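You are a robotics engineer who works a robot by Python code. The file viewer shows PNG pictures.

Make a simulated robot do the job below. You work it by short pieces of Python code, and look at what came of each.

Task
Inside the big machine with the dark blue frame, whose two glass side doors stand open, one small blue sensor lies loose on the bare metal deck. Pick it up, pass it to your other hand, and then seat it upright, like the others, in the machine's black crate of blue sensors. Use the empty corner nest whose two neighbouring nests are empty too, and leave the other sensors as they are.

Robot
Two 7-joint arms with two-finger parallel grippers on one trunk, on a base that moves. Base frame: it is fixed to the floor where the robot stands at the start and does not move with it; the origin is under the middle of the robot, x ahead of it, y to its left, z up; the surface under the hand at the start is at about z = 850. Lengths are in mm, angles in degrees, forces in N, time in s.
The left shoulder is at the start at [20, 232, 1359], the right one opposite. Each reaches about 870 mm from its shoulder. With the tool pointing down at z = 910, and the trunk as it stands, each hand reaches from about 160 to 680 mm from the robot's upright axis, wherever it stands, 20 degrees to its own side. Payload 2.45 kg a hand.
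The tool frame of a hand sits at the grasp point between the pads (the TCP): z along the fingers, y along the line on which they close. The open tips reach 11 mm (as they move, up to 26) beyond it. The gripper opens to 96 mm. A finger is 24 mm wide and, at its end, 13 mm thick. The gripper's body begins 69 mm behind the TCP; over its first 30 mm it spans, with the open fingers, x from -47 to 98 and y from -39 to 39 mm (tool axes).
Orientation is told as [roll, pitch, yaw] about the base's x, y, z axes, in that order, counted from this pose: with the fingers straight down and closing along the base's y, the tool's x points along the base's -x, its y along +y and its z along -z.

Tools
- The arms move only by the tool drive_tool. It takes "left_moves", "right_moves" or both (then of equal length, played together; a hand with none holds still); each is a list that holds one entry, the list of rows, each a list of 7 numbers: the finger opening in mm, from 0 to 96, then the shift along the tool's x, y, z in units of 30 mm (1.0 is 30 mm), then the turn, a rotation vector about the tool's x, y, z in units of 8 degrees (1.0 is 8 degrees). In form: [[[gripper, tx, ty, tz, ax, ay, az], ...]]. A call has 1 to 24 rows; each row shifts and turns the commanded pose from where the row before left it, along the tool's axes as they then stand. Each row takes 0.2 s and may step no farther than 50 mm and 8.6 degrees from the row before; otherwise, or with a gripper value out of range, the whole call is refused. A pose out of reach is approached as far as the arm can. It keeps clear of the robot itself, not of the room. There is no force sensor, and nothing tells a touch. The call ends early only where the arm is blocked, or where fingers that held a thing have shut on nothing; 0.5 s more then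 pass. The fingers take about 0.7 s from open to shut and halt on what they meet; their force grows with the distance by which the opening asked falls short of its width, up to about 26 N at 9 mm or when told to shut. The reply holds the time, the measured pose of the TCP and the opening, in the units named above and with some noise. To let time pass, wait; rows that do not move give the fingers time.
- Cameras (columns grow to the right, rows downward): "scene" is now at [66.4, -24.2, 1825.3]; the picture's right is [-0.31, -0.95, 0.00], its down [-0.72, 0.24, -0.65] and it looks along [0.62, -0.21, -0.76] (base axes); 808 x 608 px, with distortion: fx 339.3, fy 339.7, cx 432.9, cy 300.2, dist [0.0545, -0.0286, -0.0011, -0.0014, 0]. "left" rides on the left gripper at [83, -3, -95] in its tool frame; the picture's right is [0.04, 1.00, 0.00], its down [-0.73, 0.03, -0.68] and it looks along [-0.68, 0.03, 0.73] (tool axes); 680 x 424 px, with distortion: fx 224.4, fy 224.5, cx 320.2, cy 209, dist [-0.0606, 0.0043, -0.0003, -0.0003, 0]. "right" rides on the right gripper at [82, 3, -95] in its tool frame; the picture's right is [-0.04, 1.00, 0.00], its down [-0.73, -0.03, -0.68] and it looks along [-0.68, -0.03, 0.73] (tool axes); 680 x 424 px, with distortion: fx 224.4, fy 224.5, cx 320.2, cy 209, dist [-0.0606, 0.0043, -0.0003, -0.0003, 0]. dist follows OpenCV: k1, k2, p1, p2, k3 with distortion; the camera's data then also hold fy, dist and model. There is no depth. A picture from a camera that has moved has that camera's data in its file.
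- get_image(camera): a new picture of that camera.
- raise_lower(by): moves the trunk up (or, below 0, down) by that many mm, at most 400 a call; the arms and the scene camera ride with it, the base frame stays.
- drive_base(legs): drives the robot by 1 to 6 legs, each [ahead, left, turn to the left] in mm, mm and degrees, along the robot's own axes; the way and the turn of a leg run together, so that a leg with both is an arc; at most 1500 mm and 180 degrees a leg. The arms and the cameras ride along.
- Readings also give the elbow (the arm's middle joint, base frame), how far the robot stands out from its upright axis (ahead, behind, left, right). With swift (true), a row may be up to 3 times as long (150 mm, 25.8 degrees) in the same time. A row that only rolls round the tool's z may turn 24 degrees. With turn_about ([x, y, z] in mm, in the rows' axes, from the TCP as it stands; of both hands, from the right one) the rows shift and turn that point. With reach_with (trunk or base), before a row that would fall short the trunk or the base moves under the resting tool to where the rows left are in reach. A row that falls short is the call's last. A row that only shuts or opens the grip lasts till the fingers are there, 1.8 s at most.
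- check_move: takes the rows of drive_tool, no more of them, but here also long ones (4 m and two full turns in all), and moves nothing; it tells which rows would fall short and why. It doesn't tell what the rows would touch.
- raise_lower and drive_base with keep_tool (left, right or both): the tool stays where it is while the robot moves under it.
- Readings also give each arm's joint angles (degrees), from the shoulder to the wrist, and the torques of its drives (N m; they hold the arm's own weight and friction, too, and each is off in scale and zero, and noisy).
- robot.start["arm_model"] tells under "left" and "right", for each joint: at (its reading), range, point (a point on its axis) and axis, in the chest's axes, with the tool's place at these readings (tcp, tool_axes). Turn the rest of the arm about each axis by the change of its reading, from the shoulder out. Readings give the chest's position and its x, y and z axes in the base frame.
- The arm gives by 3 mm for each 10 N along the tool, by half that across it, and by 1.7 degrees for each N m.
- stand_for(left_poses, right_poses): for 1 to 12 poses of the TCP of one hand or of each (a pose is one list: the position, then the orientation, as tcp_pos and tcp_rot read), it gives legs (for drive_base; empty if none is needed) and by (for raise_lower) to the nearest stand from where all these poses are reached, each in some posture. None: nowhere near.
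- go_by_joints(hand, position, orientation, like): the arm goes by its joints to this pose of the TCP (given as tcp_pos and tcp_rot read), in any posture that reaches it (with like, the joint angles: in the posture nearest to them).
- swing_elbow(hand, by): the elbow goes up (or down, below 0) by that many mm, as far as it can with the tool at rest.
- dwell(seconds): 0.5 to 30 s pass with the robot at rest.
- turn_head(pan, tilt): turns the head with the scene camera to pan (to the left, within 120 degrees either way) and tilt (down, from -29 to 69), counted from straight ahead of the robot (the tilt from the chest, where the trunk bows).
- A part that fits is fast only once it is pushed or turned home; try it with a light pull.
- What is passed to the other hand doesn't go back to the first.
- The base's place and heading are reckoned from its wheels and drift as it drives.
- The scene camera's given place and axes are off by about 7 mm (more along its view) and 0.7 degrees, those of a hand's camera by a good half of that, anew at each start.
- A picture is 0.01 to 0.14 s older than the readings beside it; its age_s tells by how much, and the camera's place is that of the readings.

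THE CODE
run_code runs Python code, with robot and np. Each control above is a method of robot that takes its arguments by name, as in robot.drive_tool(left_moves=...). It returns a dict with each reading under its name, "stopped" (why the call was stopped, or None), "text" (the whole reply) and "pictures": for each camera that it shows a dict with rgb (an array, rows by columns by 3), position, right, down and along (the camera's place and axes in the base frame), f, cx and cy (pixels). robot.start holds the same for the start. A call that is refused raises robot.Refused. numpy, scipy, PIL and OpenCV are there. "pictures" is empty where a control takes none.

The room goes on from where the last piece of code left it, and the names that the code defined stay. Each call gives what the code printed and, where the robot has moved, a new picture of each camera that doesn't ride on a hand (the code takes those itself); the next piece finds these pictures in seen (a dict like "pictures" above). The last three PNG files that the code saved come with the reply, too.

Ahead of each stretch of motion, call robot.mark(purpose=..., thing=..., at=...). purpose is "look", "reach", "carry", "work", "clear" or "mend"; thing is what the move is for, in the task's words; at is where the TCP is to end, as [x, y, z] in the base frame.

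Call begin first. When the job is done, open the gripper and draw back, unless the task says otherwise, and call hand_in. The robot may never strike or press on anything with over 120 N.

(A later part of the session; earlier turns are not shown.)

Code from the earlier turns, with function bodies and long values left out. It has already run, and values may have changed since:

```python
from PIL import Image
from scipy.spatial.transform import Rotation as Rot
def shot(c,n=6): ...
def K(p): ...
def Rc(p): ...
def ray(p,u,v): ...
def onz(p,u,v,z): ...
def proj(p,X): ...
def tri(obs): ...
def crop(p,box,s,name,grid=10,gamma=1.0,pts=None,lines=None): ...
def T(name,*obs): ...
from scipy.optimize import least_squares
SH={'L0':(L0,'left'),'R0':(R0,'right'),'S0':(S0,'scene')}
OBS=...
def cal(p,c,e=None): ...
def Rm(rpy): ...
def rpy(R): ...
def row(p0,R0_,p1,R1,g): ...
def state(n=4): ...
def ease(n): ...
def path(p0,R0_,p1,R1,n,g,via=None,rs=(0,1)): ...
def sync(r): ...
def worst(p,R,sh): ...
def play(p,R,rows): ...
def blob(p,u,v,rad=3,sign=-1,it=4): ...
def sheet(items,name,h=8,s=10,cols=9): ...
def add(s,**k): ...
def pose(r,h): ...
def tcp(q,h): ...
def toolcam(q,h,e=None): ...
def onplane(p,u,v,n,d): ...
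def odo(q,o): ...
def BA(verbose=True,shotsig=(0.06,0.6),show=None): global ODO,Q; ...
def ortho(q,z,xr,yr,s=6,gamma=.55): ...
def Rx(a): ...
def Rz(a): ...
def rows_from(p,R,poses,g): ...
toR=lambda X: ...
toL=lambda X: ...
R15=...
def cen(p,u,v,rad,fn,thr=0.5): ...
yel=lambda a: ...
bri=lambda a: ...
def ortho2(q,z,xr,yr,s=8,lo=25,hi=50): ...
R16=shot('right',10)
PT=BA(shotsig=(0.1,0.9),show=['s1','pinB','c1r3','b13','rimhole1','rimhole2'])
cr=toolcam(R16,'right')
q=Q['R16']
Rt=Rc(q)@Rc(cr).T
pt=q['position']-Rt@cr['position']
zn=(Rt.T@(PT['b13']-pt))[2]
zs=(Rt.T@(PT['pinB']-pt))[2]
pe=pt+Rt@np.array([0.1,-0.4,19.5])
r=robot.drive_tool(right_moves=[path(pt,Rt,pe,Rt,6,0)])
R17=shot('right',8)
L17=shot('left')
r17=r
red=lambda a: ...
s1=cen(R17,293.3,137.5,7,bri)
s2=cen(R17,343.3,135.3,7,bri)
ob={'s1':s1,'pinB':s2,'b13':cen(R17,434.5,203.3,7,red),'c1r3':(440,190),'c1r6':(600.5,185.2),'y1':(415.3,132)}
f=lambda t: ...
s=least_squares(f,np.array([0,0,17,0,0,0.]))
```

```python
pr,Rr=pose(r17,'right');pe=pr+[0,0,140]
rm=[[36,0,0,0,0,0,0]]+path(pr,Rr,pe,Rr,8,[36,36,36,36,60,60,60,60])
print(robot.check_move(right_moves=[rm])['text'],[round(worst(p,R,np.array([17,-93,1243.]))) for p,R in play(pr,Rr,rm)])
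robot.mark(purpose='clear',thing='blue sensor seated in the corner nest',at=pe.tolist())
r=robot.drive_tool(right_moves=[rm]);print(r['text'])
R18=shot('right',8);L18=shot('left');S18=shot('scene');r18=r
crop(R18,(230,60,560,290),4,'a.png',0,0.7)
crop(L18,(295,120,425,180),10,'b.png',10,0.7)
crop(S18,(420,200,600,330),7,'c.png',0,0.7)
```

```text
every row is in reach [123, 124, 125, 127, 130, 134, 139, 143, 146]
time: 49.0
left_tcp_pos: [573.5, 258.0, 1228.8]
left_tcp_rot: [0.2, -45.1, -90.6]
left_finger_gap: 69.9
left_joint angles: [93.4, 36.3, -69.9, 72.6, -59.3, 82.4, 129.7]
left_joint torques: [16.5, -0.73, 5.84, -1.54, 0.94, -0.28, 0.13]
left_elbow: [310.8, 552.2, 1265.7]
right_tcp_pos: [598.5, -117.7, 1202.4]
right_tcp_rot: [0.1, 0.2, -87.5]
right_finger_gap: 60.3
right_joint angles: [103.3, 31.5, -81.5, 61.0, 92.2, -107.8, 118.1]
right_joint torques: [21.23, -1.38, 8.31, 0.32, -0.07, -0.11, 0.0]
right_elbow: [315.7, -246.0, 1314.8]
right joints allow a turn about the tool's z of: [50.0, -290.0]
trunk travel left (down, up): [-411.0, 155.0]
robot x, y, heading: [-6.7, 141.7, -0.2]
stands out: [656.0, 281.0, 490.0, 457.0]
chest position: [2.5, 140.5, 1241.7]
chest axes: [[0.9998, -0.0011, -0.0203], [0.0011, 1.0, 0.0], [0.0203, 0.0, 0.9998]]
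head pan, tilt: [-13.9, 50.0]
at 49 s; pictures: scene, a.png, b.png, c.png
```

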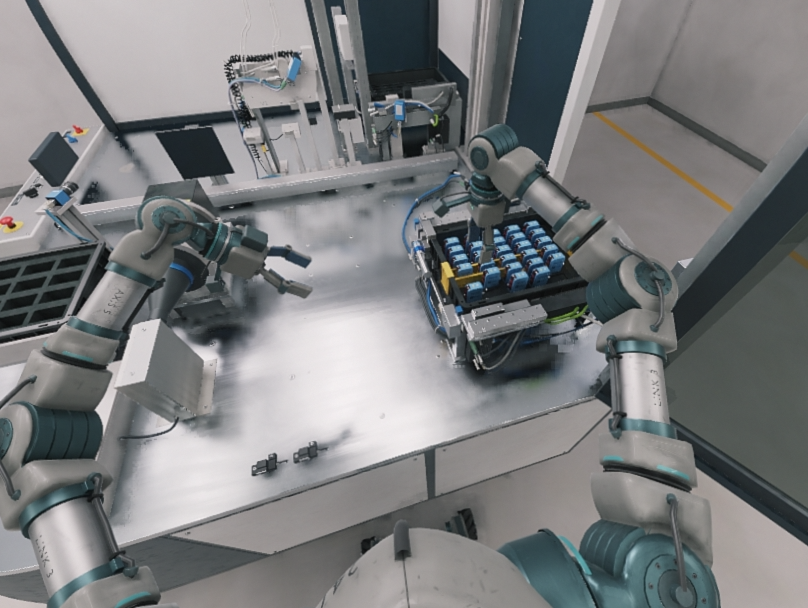

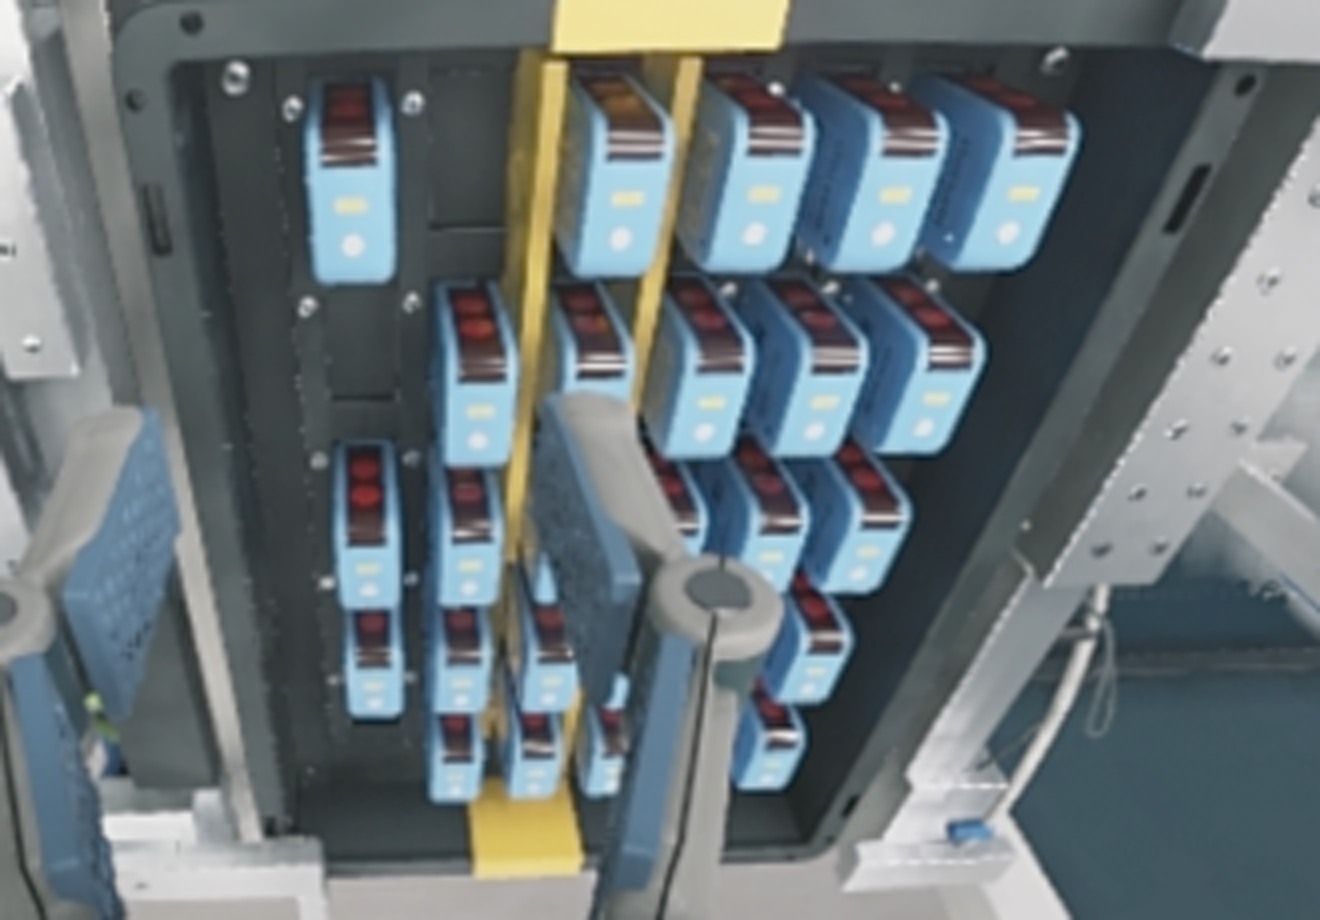

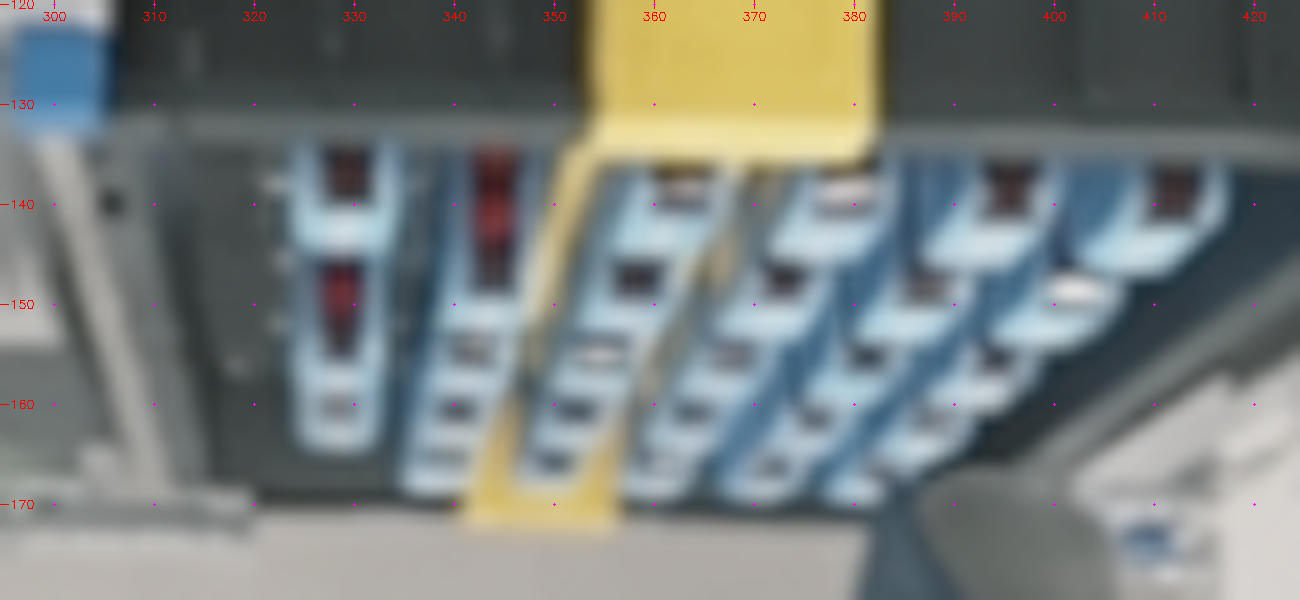

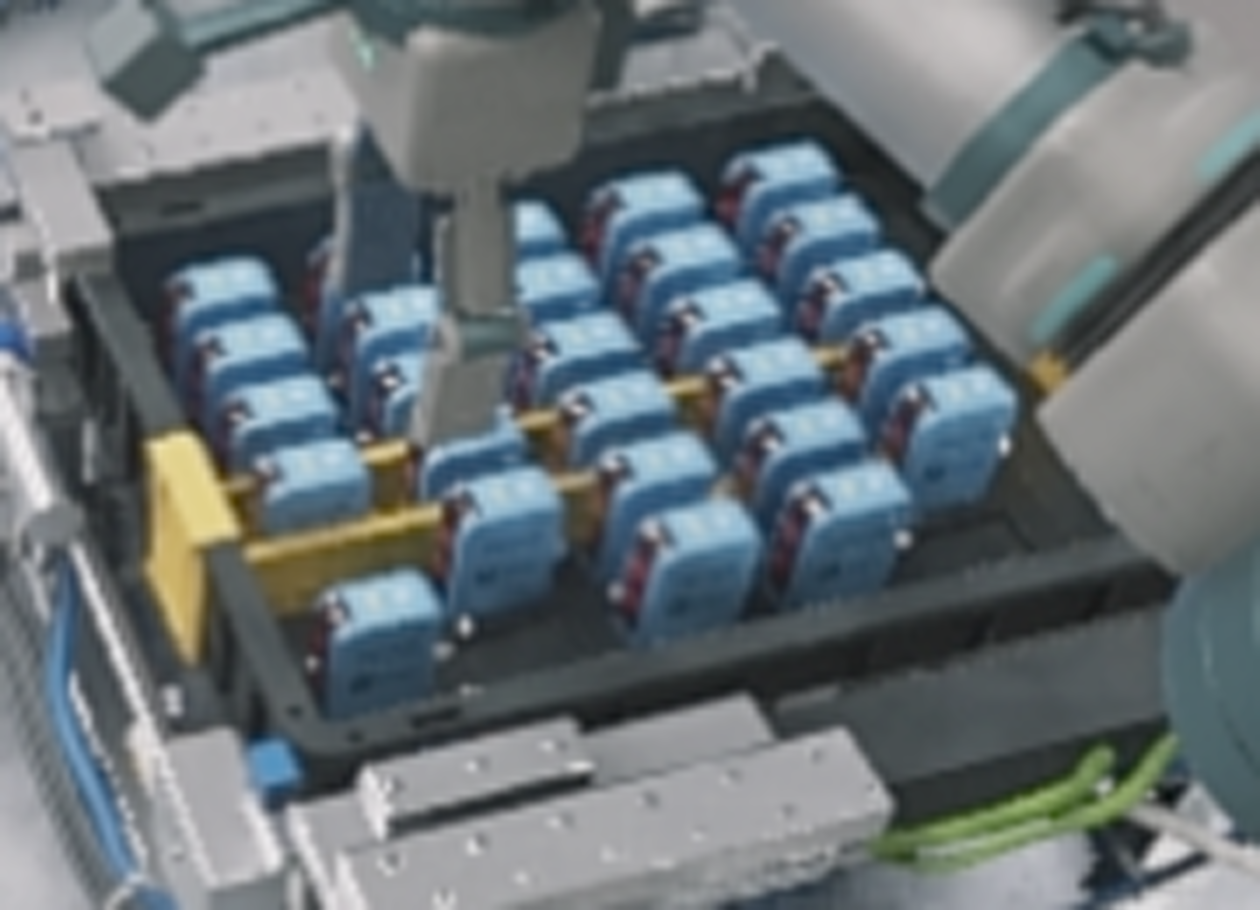

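Request:
hand_in()

```text
Handed in.
```

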